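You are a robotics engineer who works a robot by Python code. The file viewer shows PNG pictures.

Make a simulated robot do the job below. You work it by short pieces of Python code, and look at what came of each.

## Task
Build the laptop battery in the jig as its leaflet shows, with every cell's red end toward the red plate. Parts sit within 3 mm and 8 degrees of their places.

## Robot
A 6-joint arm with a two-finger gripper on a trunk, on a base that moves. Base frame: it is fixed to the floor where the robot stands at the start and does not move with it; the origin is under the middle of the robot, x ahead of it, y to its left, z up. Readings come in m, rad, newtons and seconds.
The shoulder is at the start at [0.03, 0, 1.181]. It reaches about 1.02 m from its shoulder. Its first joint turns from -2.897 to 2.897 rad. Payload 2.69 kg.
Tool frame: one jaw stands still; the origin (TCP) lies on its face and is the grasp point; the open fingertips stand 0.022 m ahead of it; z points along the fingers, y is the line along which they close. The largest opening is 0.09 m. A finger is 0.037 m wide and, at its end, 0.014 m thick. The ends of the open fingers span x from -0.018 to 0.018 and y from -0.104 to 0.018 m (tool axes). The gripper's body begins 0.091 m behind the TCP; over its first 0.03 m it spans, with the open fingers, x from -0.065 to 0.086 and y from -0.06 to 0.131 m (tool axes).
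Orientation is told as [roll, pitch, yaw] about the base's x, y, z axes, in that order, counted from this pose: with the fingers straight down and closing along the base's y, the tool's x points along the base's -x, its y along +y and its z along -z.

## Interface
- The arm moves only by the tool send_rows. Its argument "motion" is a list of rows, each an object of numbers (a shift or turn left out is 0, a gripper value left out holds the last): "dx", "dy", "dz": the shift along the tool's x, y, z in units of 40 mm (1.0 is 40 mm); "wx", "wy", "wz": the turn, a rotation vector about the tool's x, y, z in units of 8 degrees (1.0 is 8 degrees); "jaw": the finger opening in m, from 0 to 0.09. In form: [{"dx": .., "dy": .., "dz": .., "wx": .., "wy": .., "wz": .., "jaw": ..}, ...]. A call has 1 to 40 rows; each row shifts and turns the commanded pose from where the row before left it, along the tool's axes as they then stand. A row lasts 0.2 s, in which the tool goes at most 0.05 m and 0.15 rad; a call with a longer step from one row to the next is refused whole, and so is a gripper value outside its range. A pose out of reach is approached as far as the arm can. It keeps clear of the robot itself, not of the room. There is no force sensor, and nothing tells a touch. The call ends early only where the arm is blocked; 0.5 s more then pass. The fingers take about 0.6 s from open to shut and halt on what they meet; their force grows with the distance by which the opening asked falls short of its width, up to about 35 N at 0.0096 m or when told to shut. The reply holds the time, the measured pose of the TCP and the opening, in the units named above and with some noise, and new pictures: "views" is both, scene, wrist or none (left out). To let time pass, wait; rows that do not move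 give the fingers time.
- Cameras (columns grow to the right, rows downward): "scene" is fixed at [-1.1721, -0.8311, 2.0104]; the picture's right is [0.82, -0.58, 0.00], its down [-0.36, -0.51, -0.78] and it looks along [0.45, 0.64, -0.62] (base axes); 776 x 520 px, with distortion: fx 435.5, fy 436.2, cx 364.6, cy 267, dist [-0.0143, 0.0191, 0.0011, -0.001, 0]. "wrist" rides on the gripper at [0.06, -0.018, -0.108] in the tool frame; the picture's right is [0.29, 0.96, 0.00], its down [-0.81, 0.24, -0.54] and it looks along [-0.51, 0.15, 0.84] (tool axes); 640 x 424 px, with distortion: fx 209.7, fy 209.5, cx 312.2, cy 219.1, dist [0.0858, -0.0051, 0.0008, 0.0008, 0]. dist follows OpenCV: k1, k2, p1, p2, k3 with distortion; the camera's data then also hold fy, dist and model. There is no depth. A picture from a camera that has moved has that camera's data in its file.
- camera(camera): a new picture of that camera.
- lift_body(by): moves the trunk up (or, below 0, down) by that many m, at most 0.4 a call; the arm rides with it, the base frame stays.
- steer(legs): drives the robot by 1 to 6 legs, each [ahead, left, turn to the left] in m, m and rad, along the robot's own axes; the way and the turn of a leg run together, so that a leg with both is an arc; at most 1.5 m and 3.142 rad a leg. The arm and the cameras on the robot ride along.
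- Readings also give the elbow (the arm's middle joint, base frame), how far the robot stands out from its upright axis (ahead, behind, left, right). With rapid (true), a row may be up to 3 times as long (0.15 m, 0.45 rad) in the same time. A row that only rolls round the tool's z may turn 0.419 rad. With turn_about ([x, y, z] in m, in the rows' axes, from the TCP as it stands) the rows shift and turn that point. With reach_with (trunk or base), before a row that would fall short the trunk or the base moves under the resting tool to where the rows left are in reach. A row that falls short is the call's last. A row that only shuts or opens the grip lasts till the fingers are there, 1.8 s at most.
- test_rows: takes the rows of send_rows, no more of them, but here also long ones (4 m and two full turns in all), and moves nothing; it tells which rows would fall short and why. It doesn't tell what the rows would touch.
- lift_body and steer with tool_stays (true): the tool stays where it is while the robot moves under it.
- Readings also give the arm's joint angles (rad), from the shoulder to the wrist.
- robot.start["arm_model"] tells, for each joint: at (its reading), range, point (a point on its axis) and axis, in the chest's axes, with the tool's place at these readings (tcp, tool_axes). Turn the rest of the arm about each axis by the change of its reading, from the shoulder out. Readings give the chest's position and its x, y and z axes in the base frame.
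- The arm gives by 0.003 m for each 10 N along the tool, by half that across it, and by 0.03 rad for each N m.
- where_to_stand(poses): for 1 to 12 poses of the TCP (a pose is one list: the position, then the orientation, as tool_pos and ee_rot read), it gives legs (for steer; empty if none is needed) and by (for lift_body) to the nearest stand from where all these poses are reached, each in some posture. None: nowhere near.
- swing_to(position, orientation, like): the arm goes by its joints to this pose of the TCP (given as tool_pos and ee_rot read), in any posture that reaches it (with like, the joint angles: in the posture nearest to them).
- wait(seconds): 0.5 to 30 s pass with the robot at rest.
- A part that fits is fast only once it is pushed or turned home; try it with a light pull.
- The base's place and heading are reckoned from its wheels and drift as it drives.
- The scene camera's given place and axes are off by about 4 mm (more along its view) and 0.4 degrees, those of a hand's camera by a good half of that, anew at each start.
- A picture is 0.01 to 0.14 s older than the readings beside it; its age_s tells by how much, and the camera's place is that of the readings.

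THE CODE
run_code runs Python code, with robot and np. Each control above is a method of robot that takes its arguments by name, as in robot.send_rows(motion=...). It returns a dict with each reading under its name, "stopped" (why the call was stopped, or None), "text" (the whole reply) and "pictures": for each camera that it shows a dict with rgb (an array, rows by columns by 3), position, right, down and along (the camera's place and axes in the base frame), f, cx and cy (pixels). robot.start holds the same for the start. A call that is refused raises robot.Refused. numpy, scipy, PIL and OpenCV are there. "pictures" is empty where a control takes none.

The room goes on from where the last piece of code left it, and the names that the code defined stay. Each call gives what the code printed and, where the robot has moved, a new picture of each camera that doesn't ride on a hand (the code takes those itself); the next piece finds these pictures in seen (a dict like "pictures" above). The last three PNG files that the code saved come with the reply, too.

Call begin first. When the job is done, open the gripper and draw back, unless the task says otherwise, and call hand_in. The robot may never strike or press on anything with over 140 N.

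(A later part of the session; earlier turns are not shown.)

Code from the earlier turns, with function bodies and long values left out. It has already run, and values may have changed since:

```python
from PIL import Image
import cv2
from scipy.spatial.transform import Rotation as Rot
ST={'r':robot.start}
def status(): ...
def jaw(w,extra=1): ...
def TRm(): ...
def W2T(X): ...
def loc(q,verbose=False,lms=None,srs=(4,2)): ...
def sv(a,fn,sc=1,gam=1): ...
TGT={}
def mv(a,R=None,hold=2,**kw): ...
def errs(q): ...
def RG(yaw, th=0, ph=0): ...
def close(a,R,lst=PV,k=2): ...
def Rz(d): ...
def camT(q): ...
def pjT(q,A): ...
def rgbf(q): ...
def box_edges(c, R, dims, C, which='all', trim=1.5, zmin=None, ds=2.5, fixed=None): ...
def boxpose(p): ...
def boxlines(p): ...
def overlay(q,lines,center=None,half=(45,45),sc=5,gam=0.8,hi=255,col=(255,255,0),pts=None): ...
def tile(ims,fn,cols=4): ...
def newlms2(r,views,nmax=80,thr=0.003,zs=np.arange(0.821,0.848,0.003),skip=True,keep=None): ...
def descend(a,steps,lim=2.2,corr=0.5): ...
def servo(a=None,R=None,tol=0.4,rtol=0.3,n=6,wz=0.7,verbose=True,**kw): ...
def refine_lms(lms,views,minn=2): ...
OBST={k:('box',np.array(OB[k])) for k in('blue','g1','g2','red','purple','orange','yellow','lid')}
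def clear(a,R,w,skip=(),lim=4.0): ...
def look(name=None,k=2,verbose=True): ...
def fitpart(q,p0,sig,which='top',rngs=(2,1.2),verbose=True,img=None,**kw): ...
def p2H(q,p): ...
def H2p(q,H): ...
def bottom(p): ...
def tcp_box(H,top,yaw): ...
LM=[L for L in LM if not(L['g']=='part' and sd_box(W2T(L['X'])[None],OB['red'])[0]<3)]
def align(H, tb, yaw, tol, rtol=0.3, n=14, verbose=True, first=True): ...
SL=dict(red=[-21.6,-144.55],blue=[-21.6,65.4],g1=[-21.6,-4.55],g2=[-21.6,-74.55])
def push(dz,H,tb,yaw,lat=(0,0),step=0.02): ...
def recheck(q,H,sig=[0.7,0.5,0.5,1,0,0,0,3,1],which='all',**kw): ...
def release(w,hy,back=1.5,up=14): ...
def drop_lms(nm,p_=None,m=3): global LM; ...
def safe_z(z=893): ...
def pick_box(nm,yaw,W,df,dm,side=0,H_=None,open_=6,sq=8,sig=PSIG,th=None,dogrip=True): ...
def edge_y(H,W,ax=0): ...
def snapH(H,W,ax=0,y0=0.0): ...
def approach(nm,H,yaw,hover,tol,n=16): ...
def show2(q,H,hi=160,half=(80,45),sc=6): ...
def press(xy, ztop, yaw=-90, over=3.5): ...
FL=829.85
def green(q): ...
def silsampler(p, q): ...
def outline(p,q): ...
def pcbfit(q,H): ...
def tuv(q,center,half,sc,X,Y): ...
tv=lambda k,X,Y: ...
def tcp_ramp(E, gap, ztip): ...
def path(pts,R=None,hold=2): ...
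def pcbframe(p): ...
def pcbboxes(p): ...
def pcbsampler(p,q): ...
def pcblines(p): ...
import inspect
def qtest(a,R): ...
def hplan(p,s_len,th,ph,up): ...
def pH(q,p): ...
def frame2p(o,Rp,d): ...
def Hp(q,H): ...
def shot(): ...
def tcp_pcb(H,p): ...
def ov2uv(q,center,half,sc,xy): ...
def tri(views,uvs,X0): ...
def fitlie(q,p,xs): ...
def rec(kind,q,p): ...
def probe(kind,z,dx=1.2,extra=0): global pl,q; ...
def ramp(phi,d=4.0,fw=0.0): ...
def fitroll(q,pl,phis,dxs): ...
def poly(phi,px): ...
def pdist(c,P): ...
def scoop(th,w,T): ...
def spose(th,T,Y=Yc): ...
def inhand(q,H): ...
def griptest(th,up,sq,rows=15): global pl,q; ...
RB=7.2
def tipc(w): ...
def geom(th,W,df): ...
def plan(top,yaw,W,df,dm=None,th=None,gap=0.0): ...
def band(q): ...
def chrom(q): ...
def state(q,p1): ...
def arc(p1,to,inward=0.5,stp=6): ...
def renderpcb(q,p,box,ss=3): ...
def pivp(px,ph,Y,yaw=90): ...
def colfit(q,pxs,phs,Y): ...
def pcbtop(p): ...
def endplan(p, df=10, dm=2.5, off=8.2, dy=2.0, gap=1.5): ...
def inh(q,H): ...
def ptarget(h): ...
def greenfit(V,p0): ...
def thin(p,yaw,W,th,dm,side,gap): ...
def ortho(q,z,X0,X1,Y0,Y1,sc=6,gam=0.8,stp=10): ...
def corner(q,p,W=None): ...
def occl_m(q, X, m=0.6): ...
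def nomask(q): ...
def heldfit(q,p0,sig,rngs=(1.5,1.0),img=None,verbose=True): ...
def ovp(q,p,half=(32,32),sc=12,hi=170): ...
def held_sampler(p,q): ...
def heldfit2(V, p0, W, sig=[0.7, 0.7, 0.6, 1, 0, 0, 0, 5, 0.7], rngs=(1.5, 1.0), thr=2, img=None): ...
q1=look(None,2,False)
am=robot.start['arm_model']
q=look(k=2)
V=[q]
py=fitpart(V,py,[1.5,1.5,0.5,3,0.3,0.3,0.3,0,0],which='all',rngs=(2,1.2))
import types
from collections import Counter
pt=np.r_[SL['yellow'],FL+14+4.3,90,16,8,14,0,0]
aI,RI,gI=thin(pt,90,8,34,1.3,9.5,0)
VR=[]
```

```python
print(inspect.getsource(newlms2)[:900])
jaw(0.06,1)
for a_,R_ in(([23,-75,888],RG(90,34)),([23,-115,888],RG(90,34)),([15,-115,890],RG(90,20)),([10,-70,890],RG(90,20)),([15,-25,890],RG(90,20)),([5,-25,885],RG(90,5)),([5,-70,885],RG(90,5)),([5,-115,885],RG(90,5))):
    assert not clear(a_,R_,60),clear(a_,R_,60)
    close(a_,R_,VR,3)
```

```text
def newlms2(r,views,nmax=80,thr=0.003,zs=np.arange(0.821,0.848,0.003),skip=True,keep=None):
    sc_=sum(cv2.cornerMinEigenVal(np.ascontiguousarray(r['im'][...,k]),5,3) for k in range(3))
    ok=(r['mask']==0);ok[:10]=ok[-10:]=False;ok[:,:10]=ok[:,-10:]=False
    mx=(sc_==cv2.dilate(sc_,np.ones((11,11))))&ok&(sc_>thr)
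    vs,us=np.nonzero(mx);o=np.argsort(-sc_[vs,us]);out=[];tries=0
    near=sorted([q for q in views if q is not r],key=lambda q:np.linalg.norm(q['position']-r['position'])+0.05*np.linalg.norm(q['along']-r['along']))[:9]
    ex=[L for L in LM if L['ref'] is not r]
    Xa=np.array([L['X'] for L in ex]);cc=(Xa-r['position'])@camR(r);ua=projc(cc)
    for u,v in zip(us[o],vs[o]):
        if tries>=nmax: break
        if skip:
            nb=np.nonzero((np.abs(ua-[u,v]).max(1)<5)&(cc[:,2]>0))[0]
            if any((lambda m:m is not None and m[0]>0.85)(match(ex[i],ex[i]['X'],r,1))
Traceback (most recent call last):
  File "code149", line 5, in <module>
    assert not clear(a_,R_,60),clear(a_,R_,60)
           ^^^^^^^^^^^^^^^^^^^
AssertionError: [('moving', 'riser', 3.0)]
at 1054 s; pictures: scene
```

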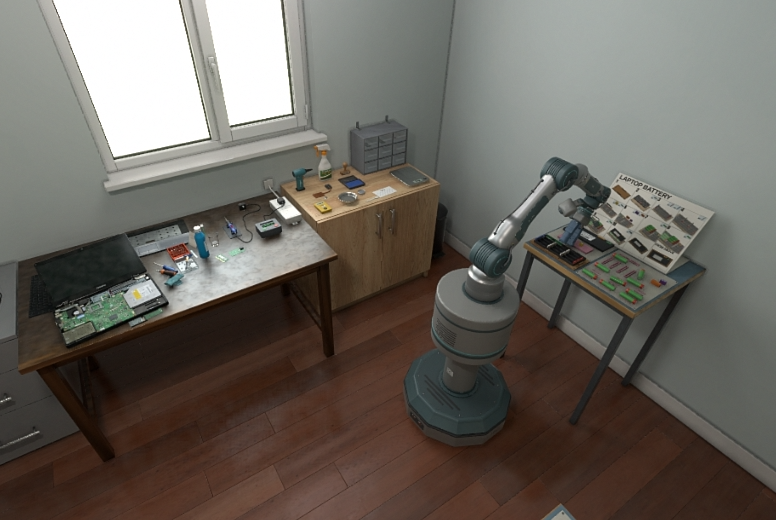

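```python
status();q=look(k=2);print(errs(q),clear(W2T(q['P']),q['R'],q['jaw']*1e3))
jaw(0.02,2);q2=look(k=2);print(errs(q2))
tile([overlay(v,boxlines(np.r_[OBST['riser'][1],0,0][:9])+boxlines(py),center=[70,-40,835],half=(200,130),sc=2.5 and 2) for v in(VR[0],q,q2)],'o.png',2)
```

```text
t 1054.1 pos [ 0.5164 -0.0328  0.88  ] rpy [34.89  0.   86.52] w 0.0548 q [ 0.07  0.7   0.    1.47 -0.    1.59 -1.57]
inl 44 T [ 18.96 -33.16 880.32] rpyT [34.81 -0.04 90.11] sd [0.12 0.07 0.12] vs reading [ 0.5 -1.5  0.3] vs cmd [-4.3 -0.7  1.4] w 0.0548
(array([-4.1145, -1.1073, -0.0901]), array([0.04  , 0.8097, 0.1104])) [('moving', 'riser', 3.4)]
inl 33 T [ 22.97 -33.62 877.71] rpyT [34.18 -0.12 90.1 ] sd [0.17 0.08 0.2 ] vs reading [-1.4 -0.7  0. ] vs cmd [-0.3 -1.2 -1.2] w 0.0204
(array([-0.1047, -1.5684, -2.7003]), array([0.117 , 0.1817, 0.0988]))
at 1055 s; pictures: scene, o.png
```

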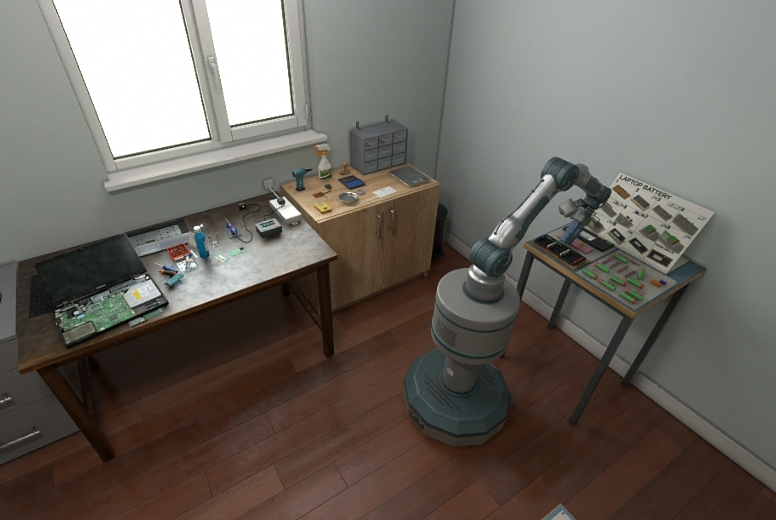

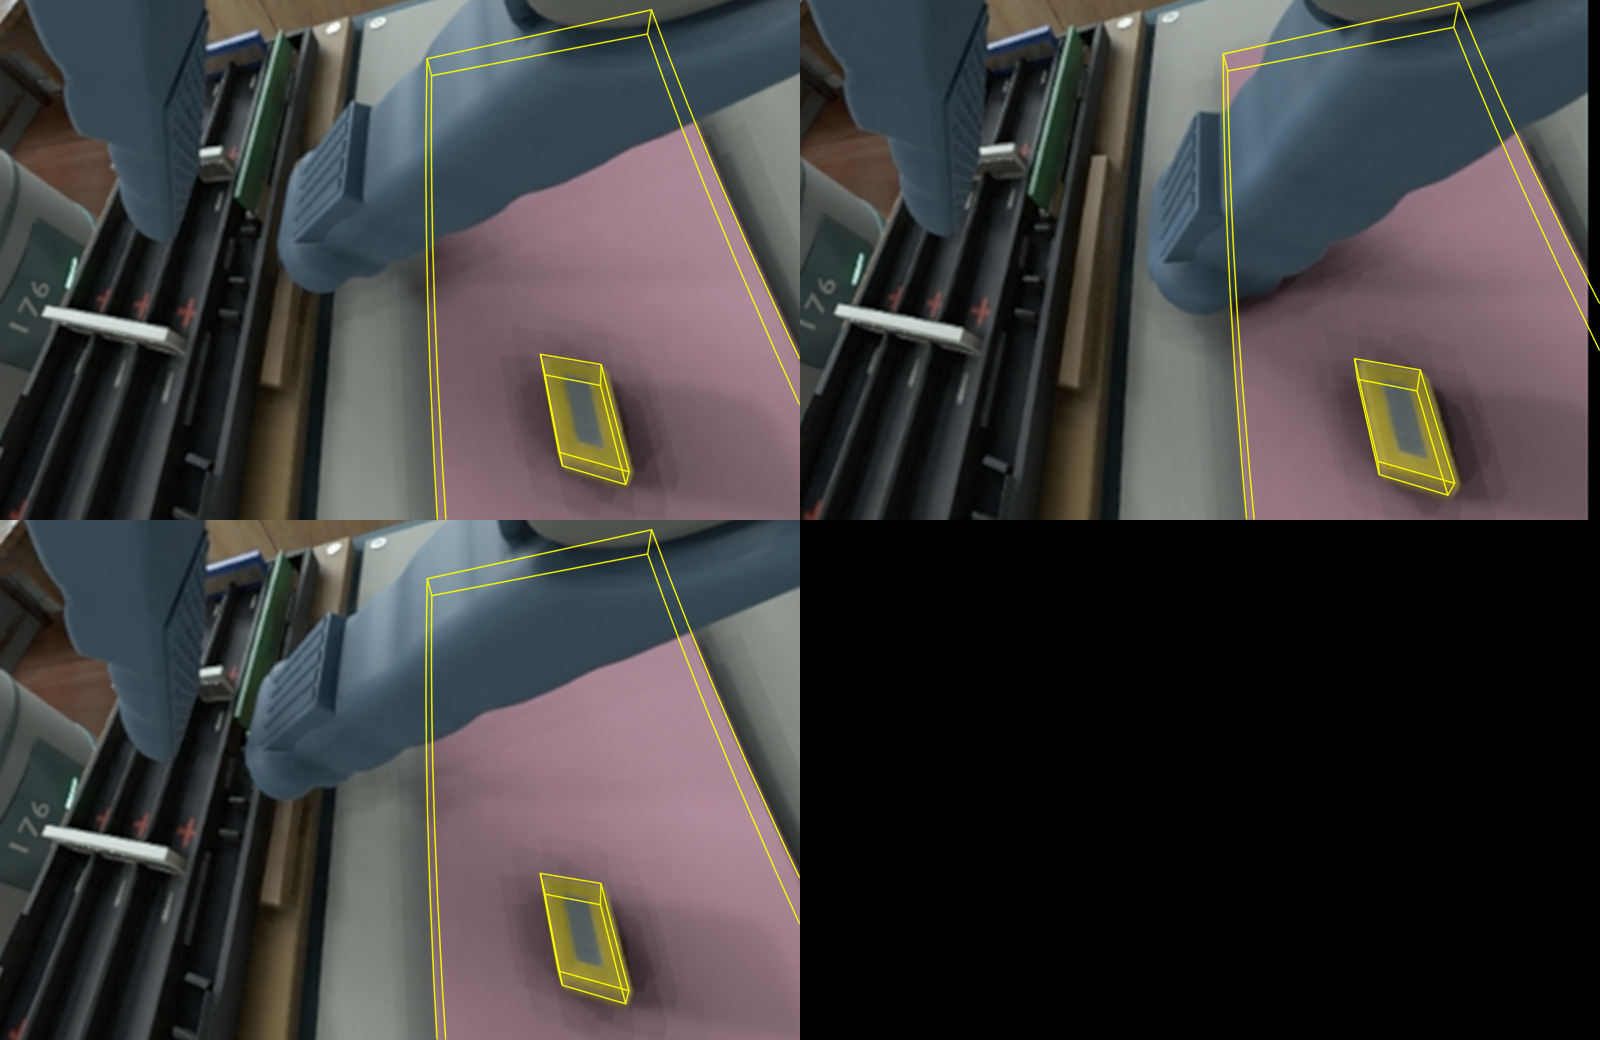

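```python
Rt=TRm().T@q['R'];v=(np.array([76.4,-33,832.5])-W2T(q['P']))@Rt;y,z=tipc(54.8);ps=np.arcsin((y+48.6)/93.5);er=np.array([np.sin(ps),np.cos(ps)]);eo=np.array([np.cos(ps),-np.sin(ps)])
d=v[1:]-[-48.6,-82.5];print('riser edge in finger s,o',(d@er).round(1),(d@eo).round(1))
up=Rt.T@[0,0,1];print('up in s,o',up[1:]@er,up[1:]@eo)
cv=overlay(q,[],center=[75,-45,840],half=(90,70),sc=6,gam=0.7);Image.fromarray(cv).save('o.png')
```

```text
riser edge in finger s,o 91.9 -11.7
up in s,o -0.8996474101134739 0.436616572908444
at 1055 s; pictures: o.png
```

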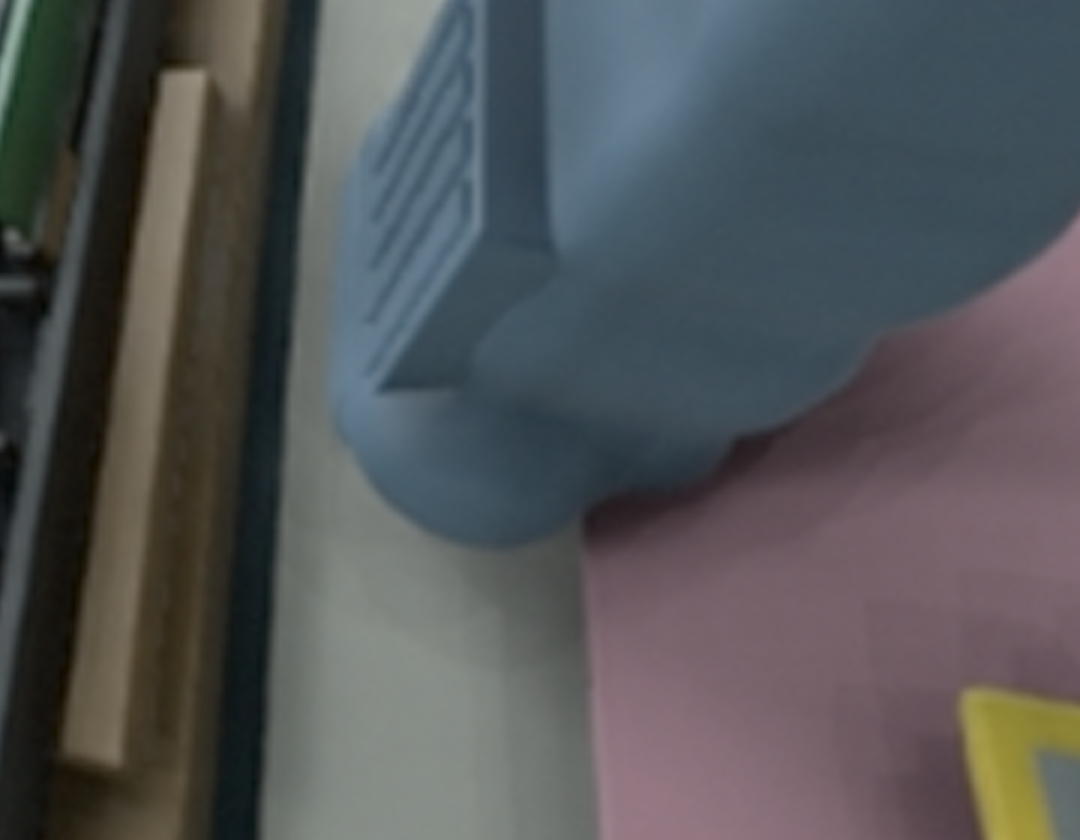

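```python
def movpts(w,dense=False):
    y,z=tipc(w);ps=np.arcsin((y+48.6)/93.5);er=np.array([np.sin(ps),np.cos(ps)]);eo=np.array([np.cos(ps),-np.sin(ps)])
    t=np.linspace(0,2*np.pi,24,endpoint=False)
    so=np.r_[np.c_[93.5+RB*np.cos(t),RB*np.sin(t)],[[s,5+2.5*(s-56)/37] for s in np.linspace(56,90,8)],[[s,np.interp(s,[20,55,80,88,92],[-30,-22,-17,-14,-11.7])] for s in np.r_[np.linspace(20,80,12),84,88,92]],[[20,12]],[[95,-9]]]
    return np.array([-48.6,-82.5])+so[:,:1]*er+so[:,1:]*eo
def jaws(w,extra=1,skip=()):
    c=[x for x in clear(TGT['a'],TGT['R'],w*1e3,skip=skip,lim=3) if x[0]=='moving'];assert not c,c
    return jaw(w,extra)
OBST['yellow']=('box',np.r_[100.3,-70.3,846.8,-89.5,16,8,14])
mv([23,-33,890],hold=0)
for a_,R_ in(([23,-75,888],RG(90,34)),([23,-115,884],RG(90,34)),([15,-115,888],RG(90,20)),([10,-70,888],RG(90,20)),([15,-25,888],RG(90,20)),([5,-25,885],RG(90,5)),([5,-70,885],RG(90,5)),([5,-115,885],RG(90,5))):
    assert not clear(a_,R_,20,lim=6),clear(a_,R_,20)
    close(a_,R_,VR,3)
def extend(views,order,keep=None):
    global LM
    for i in order:
        r=views[i];new=newlms2(r,views,nmax=70,thr=0.002,zs=np.arange(0.821,0.850,0.002),keep=keep or (lambda X,k:k=='floor' or (k=='tab' and X[0]<75 and X[1]>-170)))
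        new=refine_lms(new,views)
        for L in new: L['g']='tray' if L['kind']=='tab' else 'fix';L['nall']=L['n']
        LM=LM+new
        for v in views: loc(v)
        print(i,'added',len(new),[v['nin'] for v in views])
P0=[W2T(v['P']) for v in VR]
extend(VR,[4,3,5,1,2,0])
print([(W2T(v['P'])-p_).round(2).tolist() for v,p_ in zip(VR,P0)],[v['sd'].round(2).tolist() for v in VR[:3]])
```

```text
1 33 [0.22 0.09 0.27] [ 23.1 -75.8 885.9] [ 0.1 -0.8 -2.1]
2 10 [0.17 0.11 0.32] [  23.6 -114.7  882.1] [ 0.6  0.3 -1.9]
3 31 [0.12 0.1  0.23] [  14.9 -116.9  887.4] [-0.1 -1.9 -0.6]
4 79 [0.1  0.08 0.18] [  7.6 -71.6 890.2] [-2.4 -1.6  2.2]
5 89 [0.1  0.08 0.15] [ 14.2 -28.  888. ] [-0.8 -3.  -0. ]
6 140 [0.06 0.06 0.08] [  3.9 -27.5 884.4] [-1.1 -2.5 -0.6]
7 112 [0.07 0.05 0.09] [  7.7 -74.3 883.2] [ 2.7 -4.3 -1.8]
8 62 [0.07 0.07 0.13] [   7.1 -115.8  882.7] [ 2.1 -0.8 -2.3]
4 added 11 [39, 41, 16, 41, 90, 94, 144, 122, 68]
3 added 6 [40, 43, 21, 47, 94, 94, 144, 126, 75]
5 added 10 [46, 47, 21, 51, 102, 104, 152, 133, 77]
1 added 7 [52, 54, 23, 52, 106, 109, 156, 137, 77]
2 added 3 [53, 57, 26, 53, 108, 109, 156, 139, 81]
0 added 9 [62, 61, 29, 56, 114, 117, 161, 143, 81]
[[0.15, 0.02, 0.17], [0.16, -0.01, 0.21], [-0.17, -0.25, -0.2], [0.1, -0.04, 0.12], [-0.01, 0.01, -0.05], [-0.01, -0.01, 0.02], [0.0, -0.01, -0.01], [-0.02, 0.01, -0.04], [0.0, 0.01, -0.09]] [[0.1, 0.06, 0.11], [0.12, 0.07, 0.13], [0.13, 0.08, 0.17]]
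at 1064 s; pictures: scene
```

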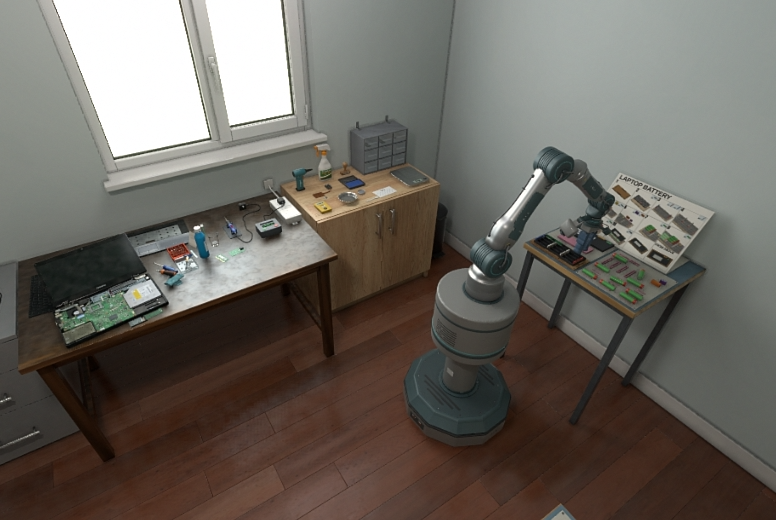

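```python
DIM=dict(yellow=(16,8,14),orange=(36,10,16),purple=(24,10,16))
def pocketview(q,Y0,Y1,sc=14,gam=0.7):
    X0,X1=8,34;xs=X1-(np.arange(int((X1-X0)*sc))+0.5)/sc;ys=Y1-(np.arange(int((Y1-Y0)*sc))+0.5)/sc
    G=np.stack(np.broadcast_arrays(xs[:,None],ys[None,:],835.3),-1).reshape(-1,3);uv=pjT(q,G).astype(np.float32).reshape(len(xs),len(ys),2)
    im=cv2.remap(rgbf(q),uv[...,0],uv[...,1],cv2.INTER_CUBIC);im=np.ascontiguousarray((255*np.clip(im/90,0,1)**gam).astype(np.uint8))
    for k,(L_,W_,H_) in DIM.items():
        x,y=SL[k];cv2.rectangle(im,(int((Y1-y-L_/2)*sc),int((X1-x-W_/2)*sc)),(int((Y1-y+L_/2)*sc),int((X1-x+W_/2)*sc)),(255,255,0),1)
    return im
tile([pocketview(VR[i],-145,-22) for i in(6,7,0,1)],'o.png',1)
```

```text
at 1064 s; pictures: o.png
```

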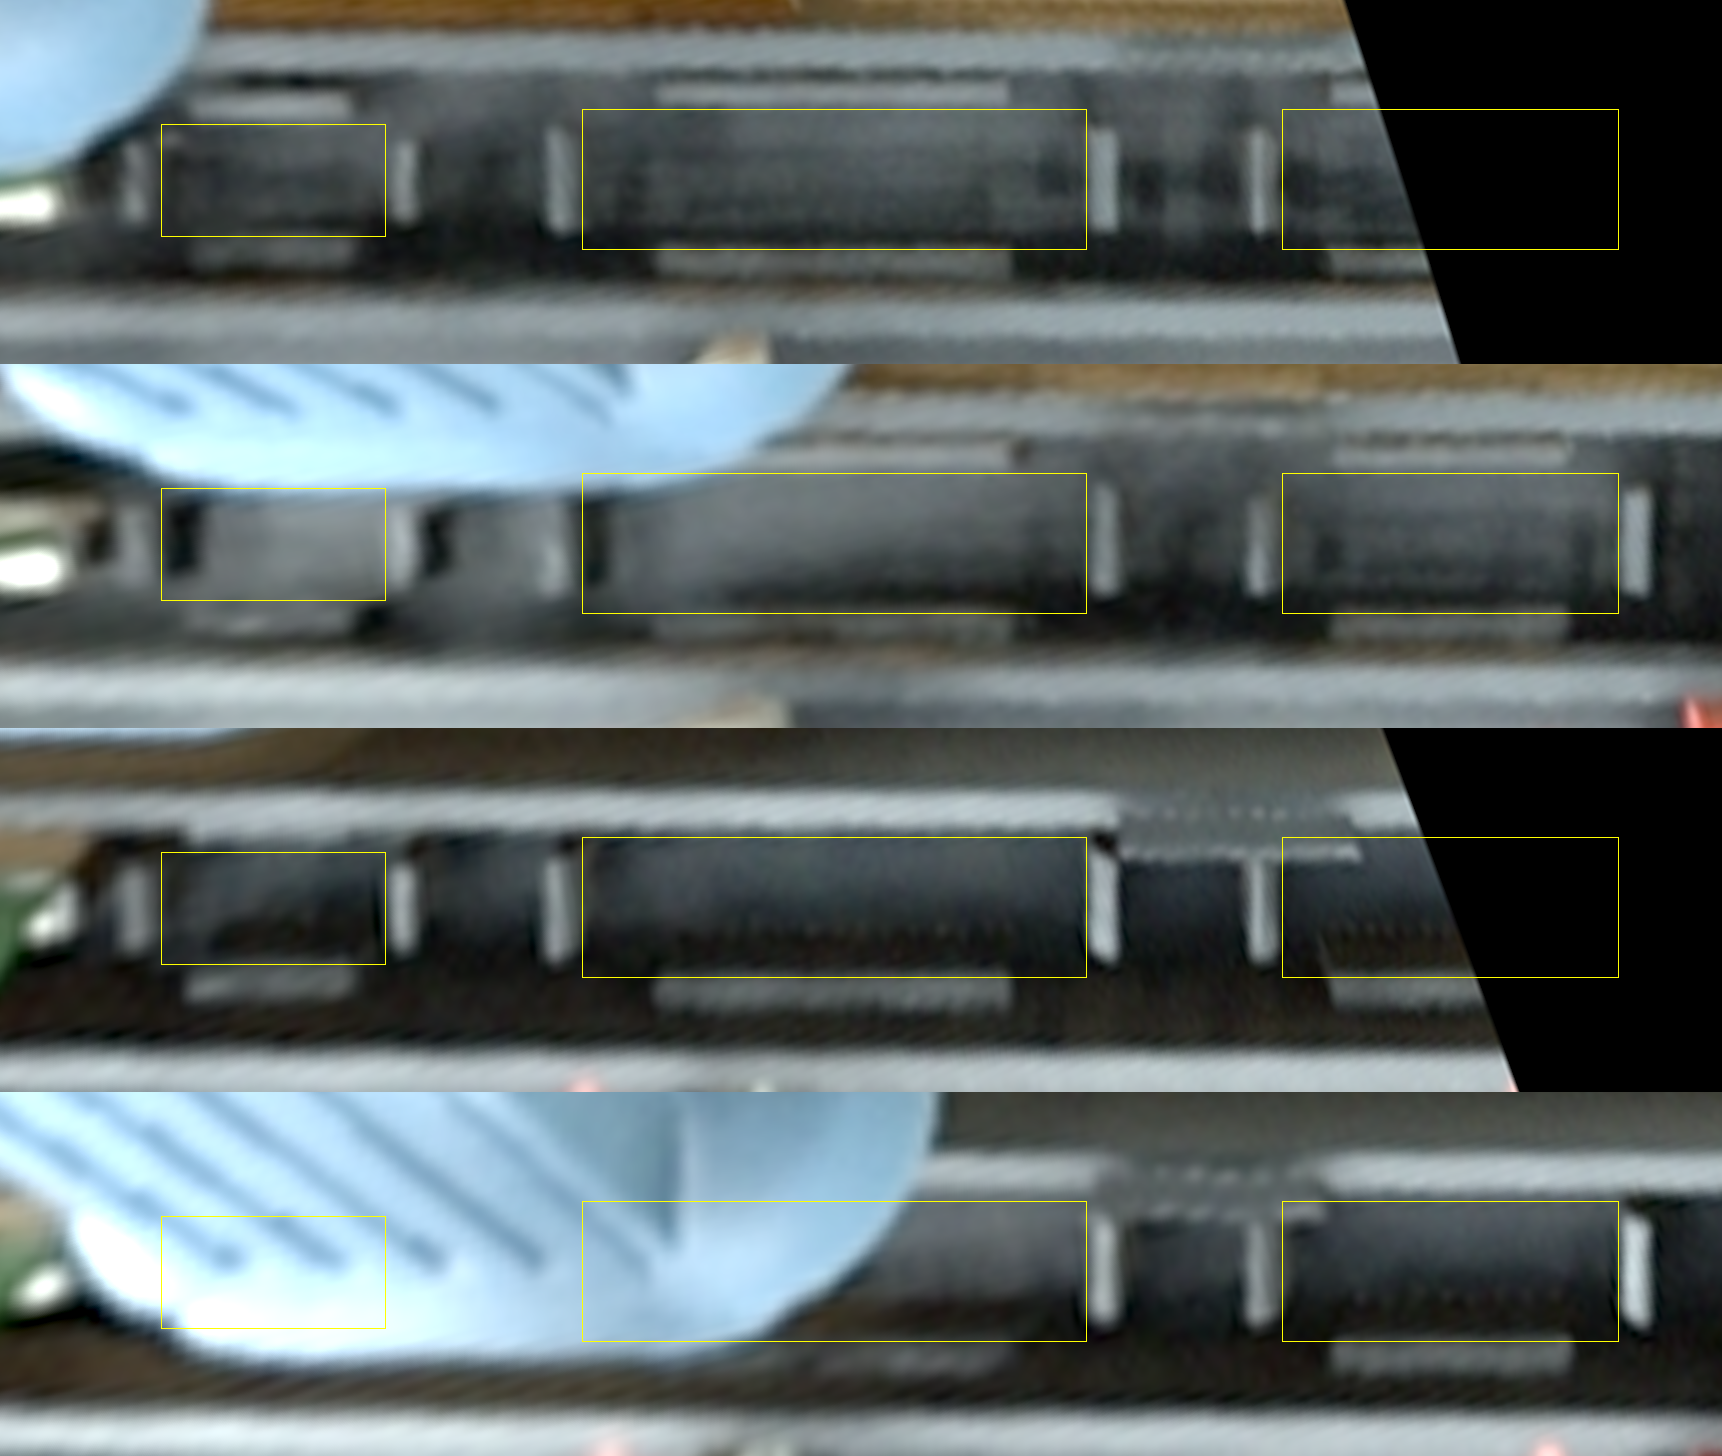

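```python
for k in DIM: SL[k]=[SL[k][0]+0.08,SL[k][1]+0.2]
py=np.r_[100.3,-70.3,846.75,90.5,15.7,7.7,14,0,0]
a,R,g=thin(py,py[3],8,21,-0.4,9.5,1.3);print(a,g,clear(a,R,g['w']+3.5,skip=('yellow',),lim=5))
mv([5,-115,893],hold=0);mv([a[0],a[1],893],R,hold=0);jaw((g['w']+3.6)*1e-3,1)
q=servo(a+[0,0,12],tol=0.6,n=5)
q,ok=descend(a,[5,1]);assert ok
q=servo(a-g['hy']*1.2,tol=0.35,n=6)
qb=look(k=3);pb=heldfit(qb,py,[0.7,0.7,0.3,1.5,0,0,0,0,0],rngs=(2,1.5,1));corner(qb,pb,8)
tile([overlay(qb,[],center=boxpose(pb)[0],half=(32,32),sc=12,hi=200),ovp(qb,pb,hi=200)],'o.png',2)
```

```text
[ 97.9388 -60.8202 856.854 ] {'w': 6.5, 'th': 21, 'dm': np.float64(-0.4), 'hy': array([-1.    , -0.0087,  0.    ]), 'df': 10.7} [('fixed', 'riser', 4.0)]
servo 3 at [ 97.99 -61.07 868.98] err [ 0.06 -0.25  0.12] [-0.16 -0.12 -0.25] inl 23 sd [0.1  0.09 0.12] w 0.0097
  dz 5 err [-0.14 -0.52 -0.62] [-0.17 -0.15 -0.28] w 0.0097 inl 23
  dz 1 err [ 0.77 -1.02 -1.24] [-0.2  -0.13 -0.26] w 0.0097 inl 19
servo 3 at [ 98.98 -61.05 856.97] err [-0.16 -0.24  0.12] [ 0.22  0.04 -0.04] inl 21 sd [0.09 0.08 0.09] w 0.0097
inl 21 T [ 98.97 -61.05 856.98] rpyT [21.04 -0.22 90.47] sd [0.09 0.08 0.1 ] vs reading [-0.6 -0.1  1.5] vs cmd [-1.1 -1.7  0.6] w 0.0097
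fit [100.33 -69.96 846.63  91.74  15.7    7.7   14.     0.     0.  ] sd [0.14 0.13 0.27 0.4  0.   0.   0.   0.   0.  ] n 76 med 0.51
top corner in tool [ 9.05 -1.17 10.6 ] round: gap 2.41 dm 1.57 df 10.47 th_rel 21.0
at 1075 s; pictures: scene, o.png
```

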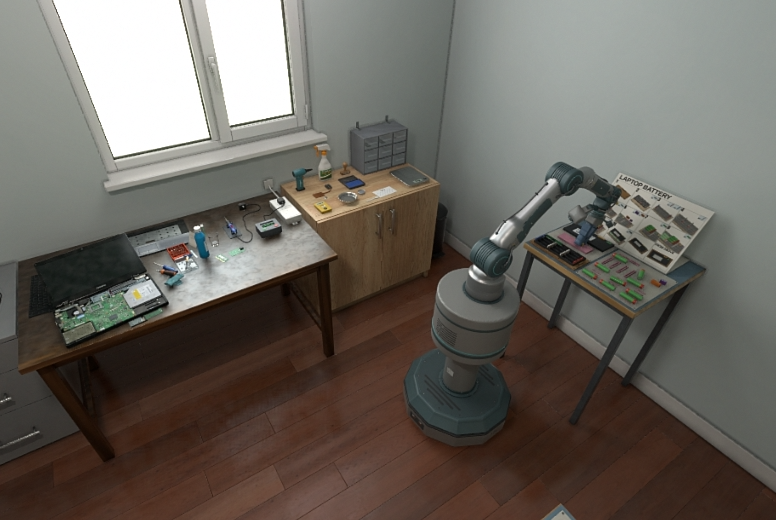

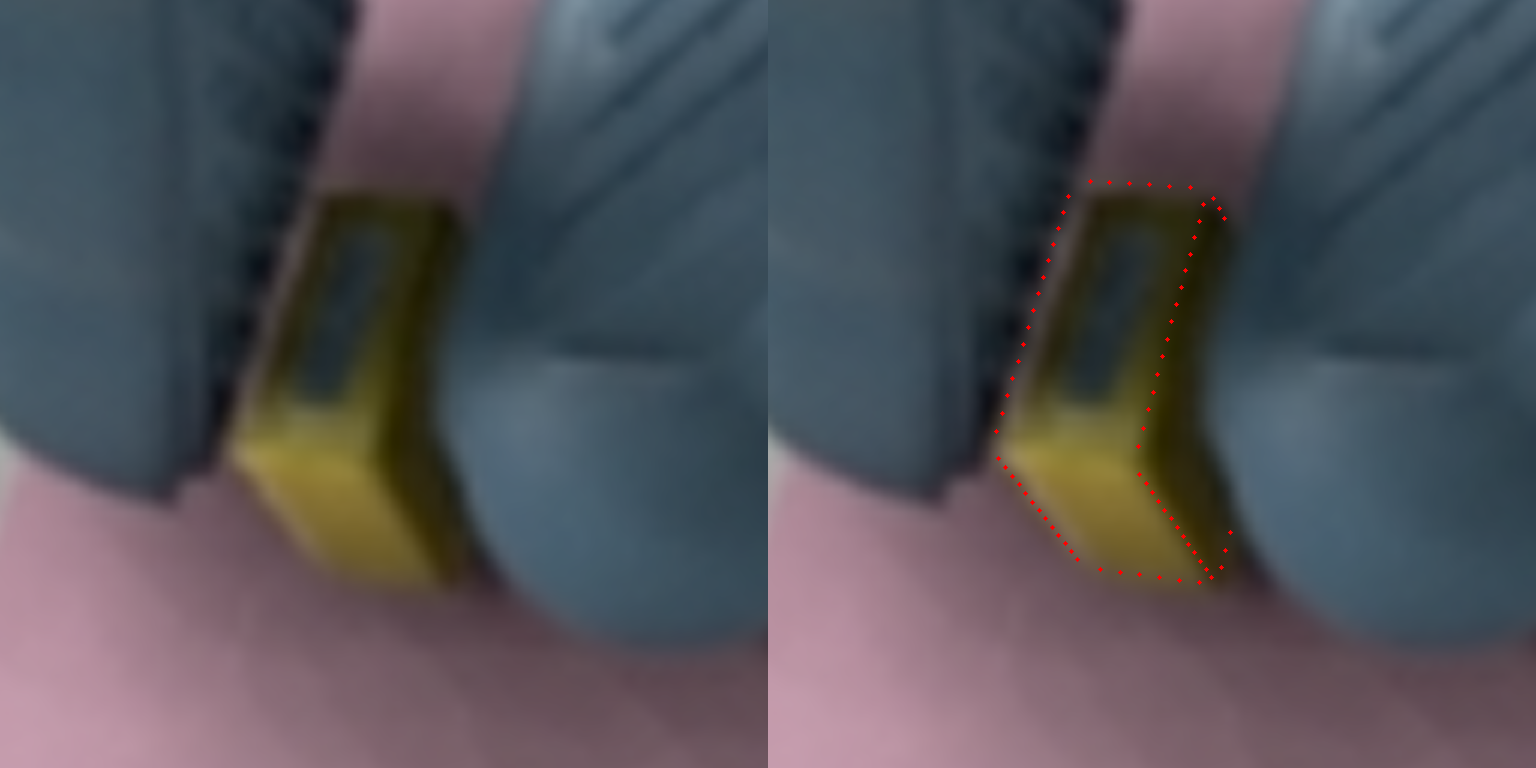

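```python
FEAT=dict(yellow=lambda q:np.ascontiguousarray(rgbf(q)[...,1]-rgbf(q)[...,2]),orange=lambda q:np.ascontiguousarray(rgbf(q)[...,0]-rgbf(q)[...,2]))
def held_sampler(p,q,sil=True):
    c_,R,d=boxpose(p);C=camT(q)[0];E=box_edges(c_,R,d,C,which='all',trim=1.0,ds=0.9);cl=R.T@(C-c_)
    def issil(e):
        b,dd=[j for j in range(3) if j!=e[1]];return (e[0][b]*cl[b]>d[b]/2)!=(e[0][dd]*cl[dd]>d[dd]/2)
    E=[e for e in E if issil(e)]
    Ul=np.array([e[0] for e in E]);ax=np.array([e[1] for e in E]);k=~occl_m(q,c_+(Ul*d/2)@R.T,1.5);Ul,ax=Ul[k],ax[k]
    def f(p):
        c_,R,d=boxpose(p);return c_+(Ul*d/2)@R.T,R.T[ax]
    return f
pb=heldfit(qb,py,[0.7,0.7,0.2,1.5,0.3,0.0,0,0,0],rngs=(2,1.5,1),img=FEAT['yellow']);corner(qb,pb,8)
f_=FEAT['yellow'](qb);v=dict(qb);v['rgb']=np.repeat(np.clip(f_+25,0,255)[...,None],3,2)
tile([ovp(v,pb,hi=90),ovp(qb,pb,hi=200)],'o.png',2)
```

```text
fit [101.28 -70.26 846.69  89.77  15.53   7.7   14.     0.     0.  ] sd [0.13 0.12 0.19 0.84 0.14 0.   0.   0.   0.  ] n 46 med 0.23
top corner in tool [ 9.22 -2.03 10.21] round: gap 1.16 dm 1.63 df 10.53 th_rel 21.0
at 1075 s; pictures: o.png
```

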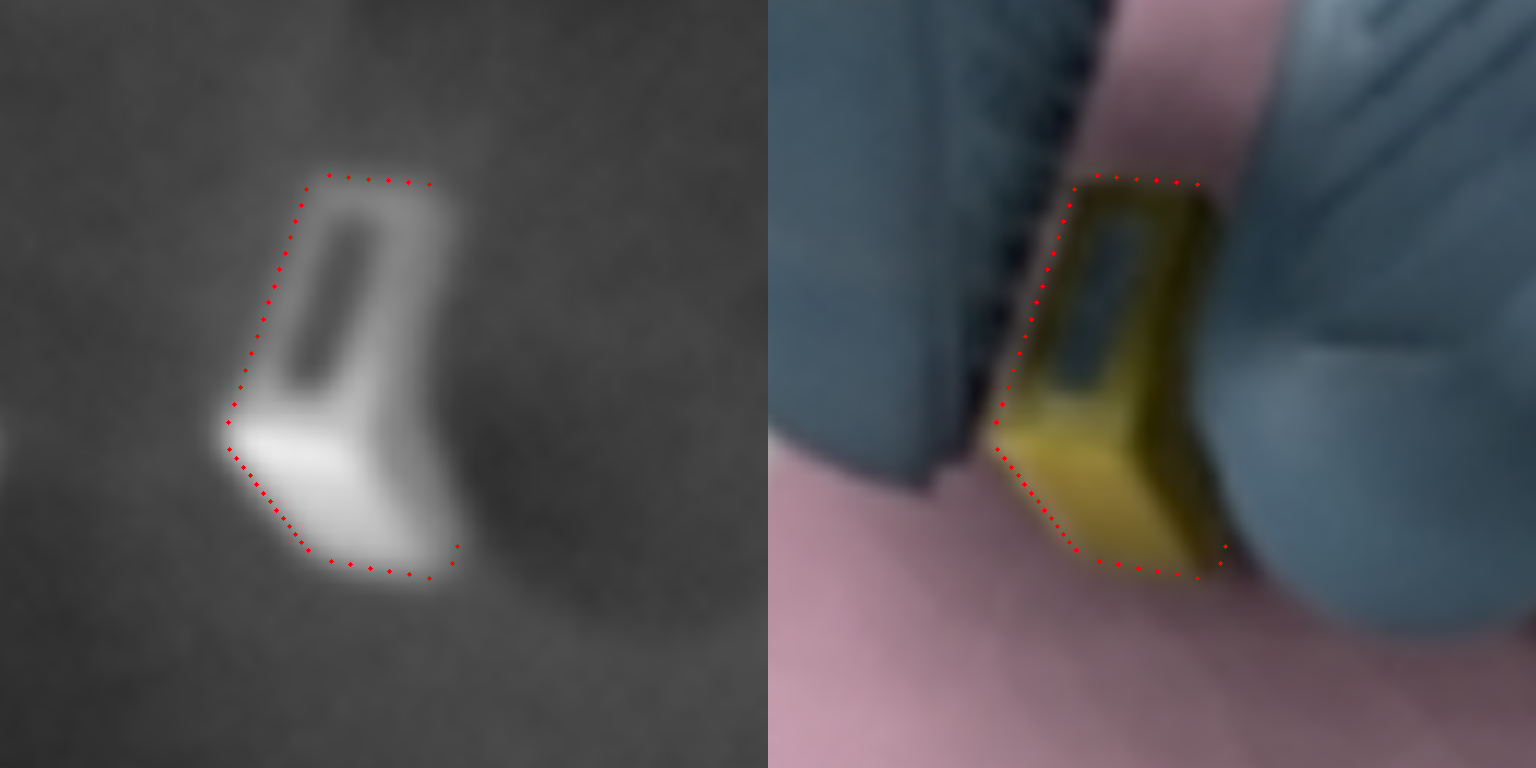

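```python
YF=FEAT['yellow']
for i in range(4):
    mv(TGT['a']-g['hy']*(1.4 if i==0 else 0.6),step=0.001)
    qb=look(None,2,False);pb=heldfit(qb,pb,[0.7,0.7,0.1,1.5,0,0,0,0,0],rngs=(2,1.5,1),img=YF);corner(qb,pb,8)
    c_,Rb,d=boxpose(pb);yy=(c_+Rb@[0,4,7]-W2T(qb['P']))@(TRm().T@qb['R'])[:,1]
    if yy>-1.05: break
tile([ovp(qb,pb,hi=200)],'o.png',1)
```

```text
fit [101.61 -70.16 846.67  89.86  15.53   7.7   14.     0.     0.  ] sd [0.1  0.08 0.1  0.88 0.   0.   0.   0.   0.  ] n 47 med 0.43
top corner in tool [ 9.01 -0.67 10.36] round: gap 2.50 dm 1.98 df 10.88 th_rel 21.0
at 1076 s; pictures: scene, o.png
```

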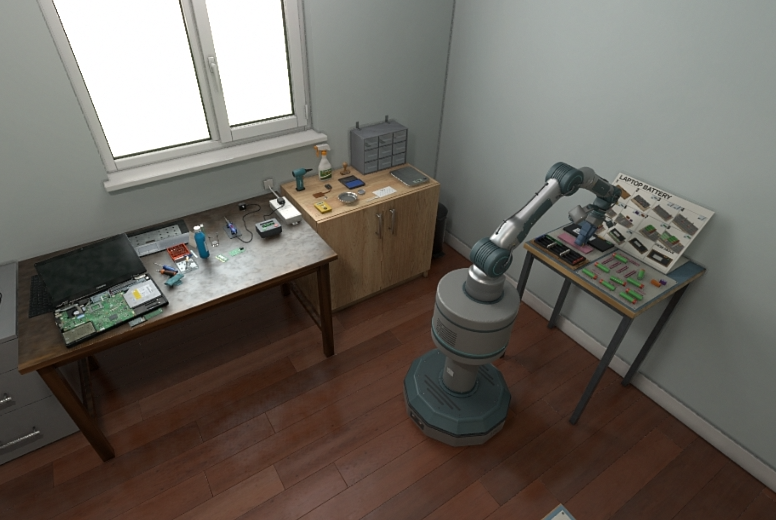

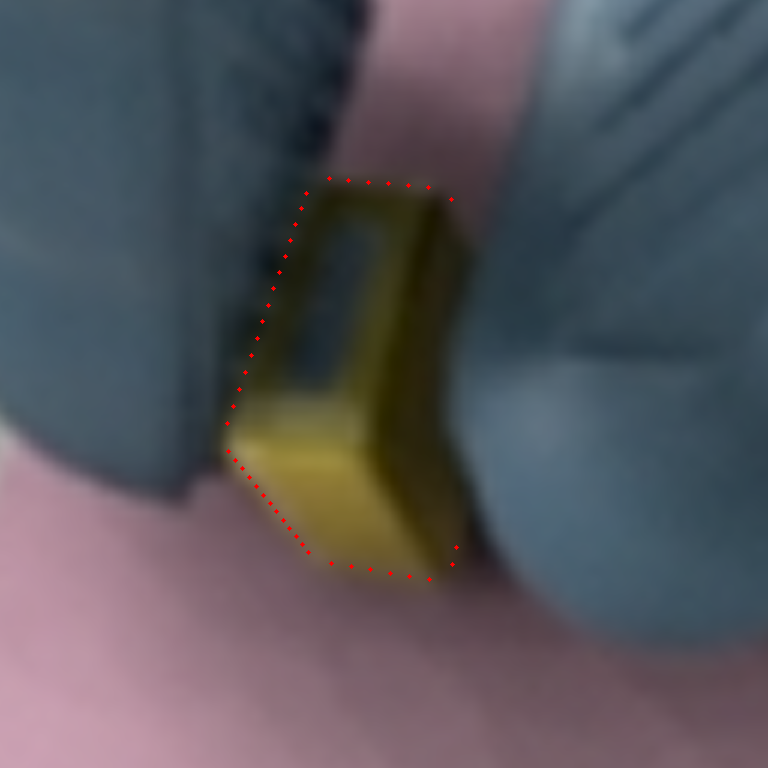

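```python
print('grip',jaw(0.0035,2));qa=look(None,3,False)
p0=pb.copy();p0[7]=-9;p0[0]-=0.9;p0[2]+=0.2
pa=heldfit2(qa,p0,8,rngs=(2.5,1.5,1),img=YF);HY=p2H(qa,pa)
mv(TGT['a']+[0,0,12],step=0.004);q=look(None,3,False);print(q['jaw'])
pf=heldfit2(q,H2p(q,HY),8,img=YF)
tile([ovp(qa,pa,hi=200),ovp(q,pf,hi=200)],'o.png',2)
```

```text
grip 0.0062
fit [101.56 -70.54 848.11  90.34  15.53   7.7   14.    -6.82  -0.15] n 38 med 0.49 priors [ 1.8  0.6 -0.6  0. ]
top corner in tool [ 9.66 -0.41 10.12] round: gap -0.16 dm 1.67 df 10.67 th_rel 27.9
0.0062
fit [103.27 -70.14 859.71  90.45  15.53   7.7   14.    -7.22  -0.13] n 38 med 0.44 priors [ 1.7 -0.2 -0.2  0.2]
top corner in tool [ 9.74 -0.42  9.89] round: gap -0.28 dm 1.96 df 10.83 th_rel 28.3
at 1078 s; pictures: scene, o.png
```

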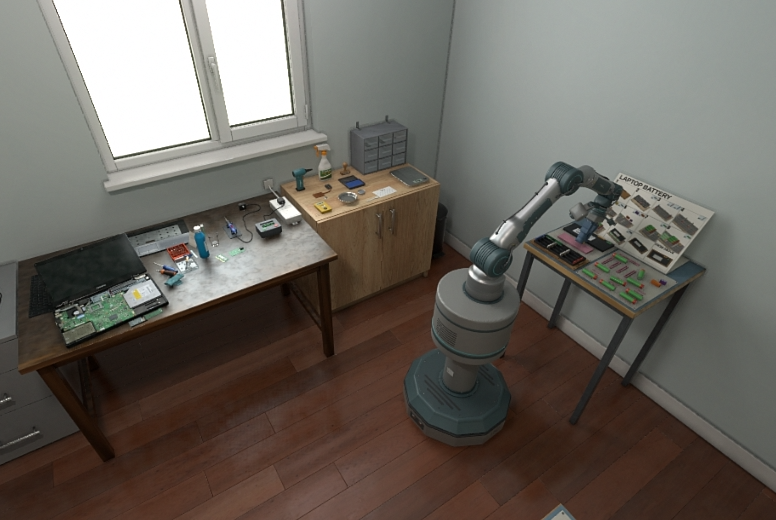

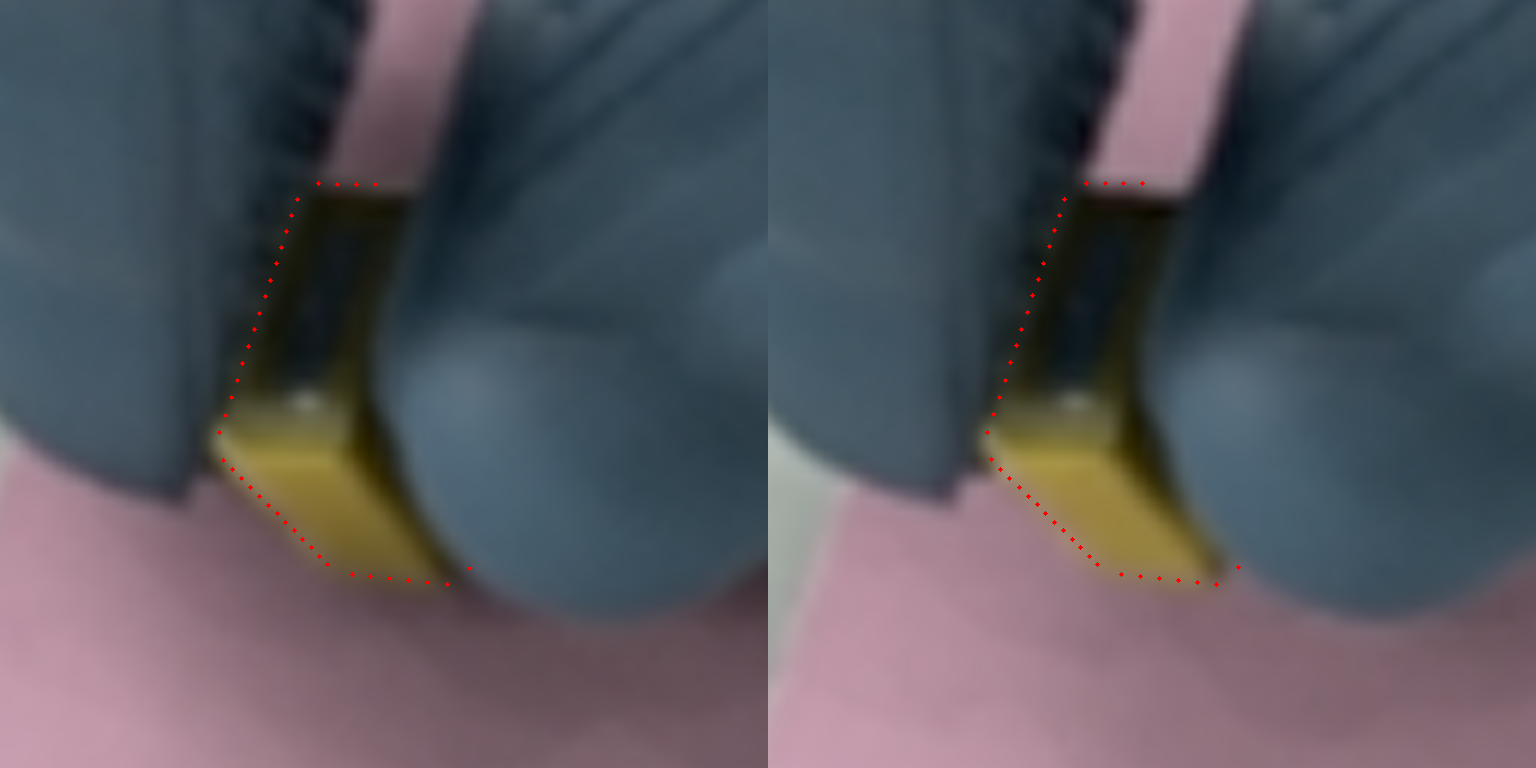

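```python
print((W2T(qa['P'])-W2T(qb['P'])).round(2))
HY=p2H(q,pf);OBST.pop('yellow')
def tilted(H,deg):
    H=dict(H);R2=H['R']@Rot.from_euler('x',deg,degrees=True).as_matrix();b=H['t']-H['R'][:,2]*H['d'][2];H['t']=b+R2[:,2]*H['d'][2];H['R']=R2;return H
tb=np.array(SL['yellow']+[FL]);HT=tilted(HY,-2)
a,R=tcp_box(HT,tb+[0,0,14+6.2],90);print(a,np.degrees(np.arccos(-R[2,2])),clear(a,R,6.2,lim=5),clear(a,R,8,lim=5))
mv([TGT['a'][0],TGT['a'][1],a[2]+22],step=0.01,hold=0);mv(a+[0,0,22],R,step=0.015);print(ST['r']['width'])
q=servo(a+[0,0,16],tol=0.6,n=4)
q,ok=align(HT,tb+[0,0,10],90,0.5,n=5)
q=look(k=3);pf=heldfit2(q,H2p(q,HY),8,img=YF);print((bottom(pf)-bottom(H2p(q,HY))).round(2))
tile([overlay(q,boxlines(np.r_[tb[:2],835.3,90,16,8,5.45,0,0]),center=boxpose(pf)[0],half=(40,40),sc=10,hi=140),ovp(q,pf,half=(40,40),sc=10,hi=140)],'o.png',2)
```

```text
[0.13 0.25 0.65]
[ 22.3134 -31.6238 858.9476] 30.274253291960775 [('fixed', 'part', 0.4), ('fixed', 'pcb', 2.6), ('moving', 'back', 1.0), ('moving', 'pcb', 1.8)] [('fixed', 'part', 0.4), ('fixed', 'pcb', 2.6), ('moving', 'back', -0.1), ('moving', 'pcb', 3.0)]
0.0062
servo 1 at [ 22.78 -31.16 874.4 ] err [ 0.47  0.47 -0.55] [-0.17 -0.12 -0.25] inl 56 sd [0.12 0.07 0.17] w 0.0062
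    0 [0.38 0.89 1.  ] [-0.11 -0.13 -0.24] 51
    1 [ 0.44 -0.57  0.64] [-0.1  -0.17 -0.26] 50
    2 [ 0.26 -0.37  1.11] [-0.09 -0.13  0.24] 50
    3 [-0.73  0.67  0.66] [-0.09 -0.17  0.24] 53
    4 [-0.33 -0.5  -0.21] [ 0.19  0.33 -0.25] 46
inl 45 T [ 22.14 -32.22 862.56] rpyT [30.6  -0.27 89.75] sd [0.12 0.06 0.16] vs reading [ 0.2 -0.4 -0. ] vs cmd [-1.  -2.2  0.6] w 0.0062
fit [ 21.53 -42.09 853.55  89.9   15.53   7.7   14.     3.84   0.07] n 37 med 0.54 priors [ 1.  -0.4 -0.2  0.8]
top corner in tool [ 9.93 -0.5   9.81] round: gap -0.31 dm 1.56 df 10.96 th_rel 26.8
[-0.27 -0.24 -0.06]
at 1087 s; pictures: scene, o.png
```

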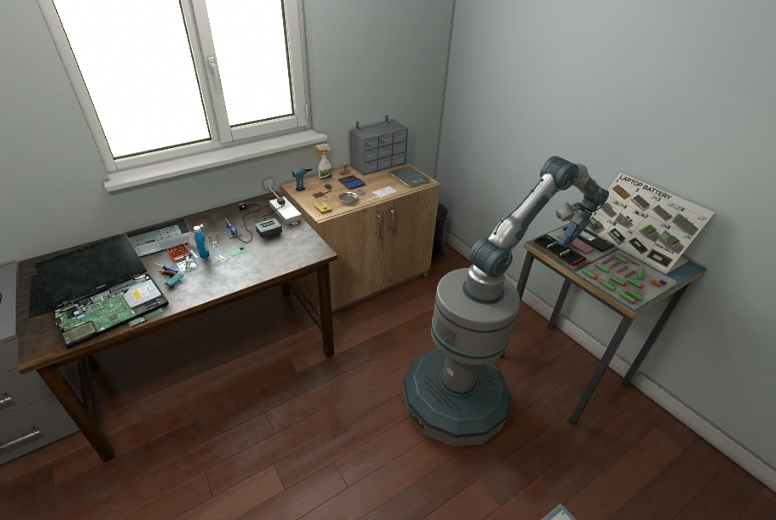

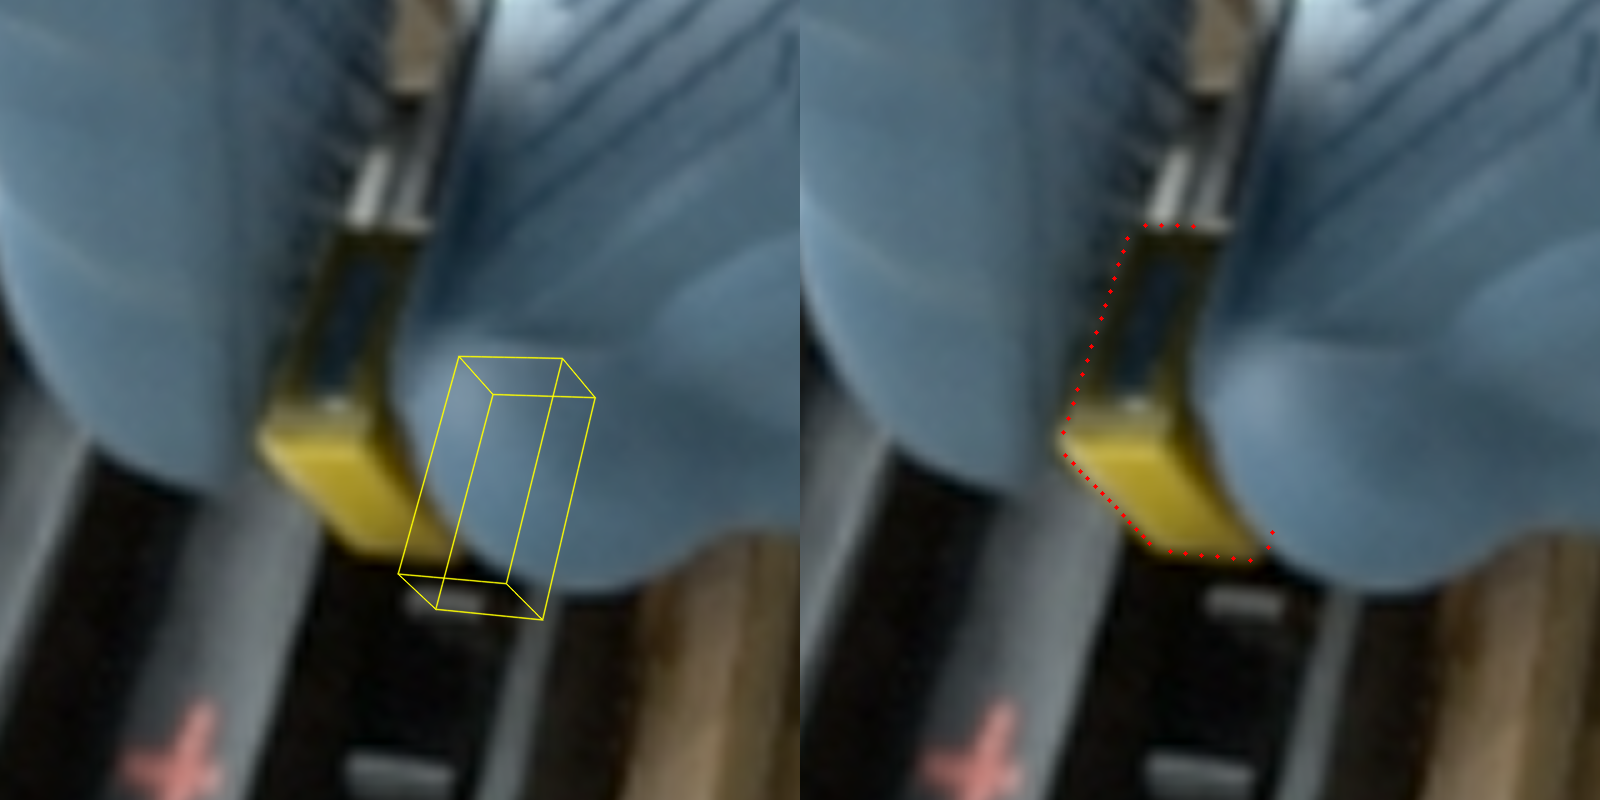

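```python
def avgH(Hs):
    b=np.mean([h['t']-h['R'][:,2]*h['d'][2] for h in Hs],0);R_=Rot.from_matrix([h['R'] for h in Hs]).mean().as_matrix();return dict(t=b+R_[:,2]*Hs[0]['d'][2],R=R_,d=Hs[0]['d'])
HY=avgH([HY,p2H(q,pf),p2H(q,pf)]);HT=tilted(HY,-2.5)
q,ok=align(HT,tb+[0,0,6.0],90,np.array([0.2,0.3,0.55]),rtol=0.4,n=20);print(ok)
q=look(k=3);pf=heldfit2(q,H2p(q,HY),8,img=YF);print((bottom(pf)-tb).round(2),(bottom(H2p(q,HY))-tb).round(2))
tile([overlay(q,boxlines(np.r_[tb[:2],835.3,90,16,8,5.45,0,0]),center=boxpose(pf)[0],half=(40,40),sc=10,hi=140),ovp(q,pf,half=(40,40),sc=10,hi=140)],'o.png',2)
```

```text
0 [-0.89 -1.12  0.21] [ 0.16  0.3  -0.14] 48
    1 [-0.27 -0.09 -0.22] [ 0.19  0.27 -0.1 ] 40
    2 [0.24 0.46 0.17] [-0.06 -0.12 -0.15] 46
    3 [0.44 1.24 0.43] [-0.07 -0.07 -0.11] 46
    4 [ 0.06  0.2  -0.2 ] [-0.1  -0.15 -0.17] 46
True
inl 47 T [ 22.34 -31.29 858.63] rpyT [29.62 -0.16 89.74] sd [0.12 0.05 0.15] vs reading [-1.5 -1.  -0.6] vs cmd [-0.9 -0.7  0.9] w 0.0061
fit [ 21.9  -41.22 849.62  89.87  15.53   7.7   14.     6.15   0.11] n 38 med 0.38 priors [ 1.5 -0.6 -0.1  0.7]
top corner in tool [ 9.96 -0.42  9.59] round: gap -0.34 dm 0.86 df 11.48 th_rel 23.5
[-0.8   0.11  5.85] [0.07 0.2  5.82]
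at 1091 s; pictures: scene, o.png
```

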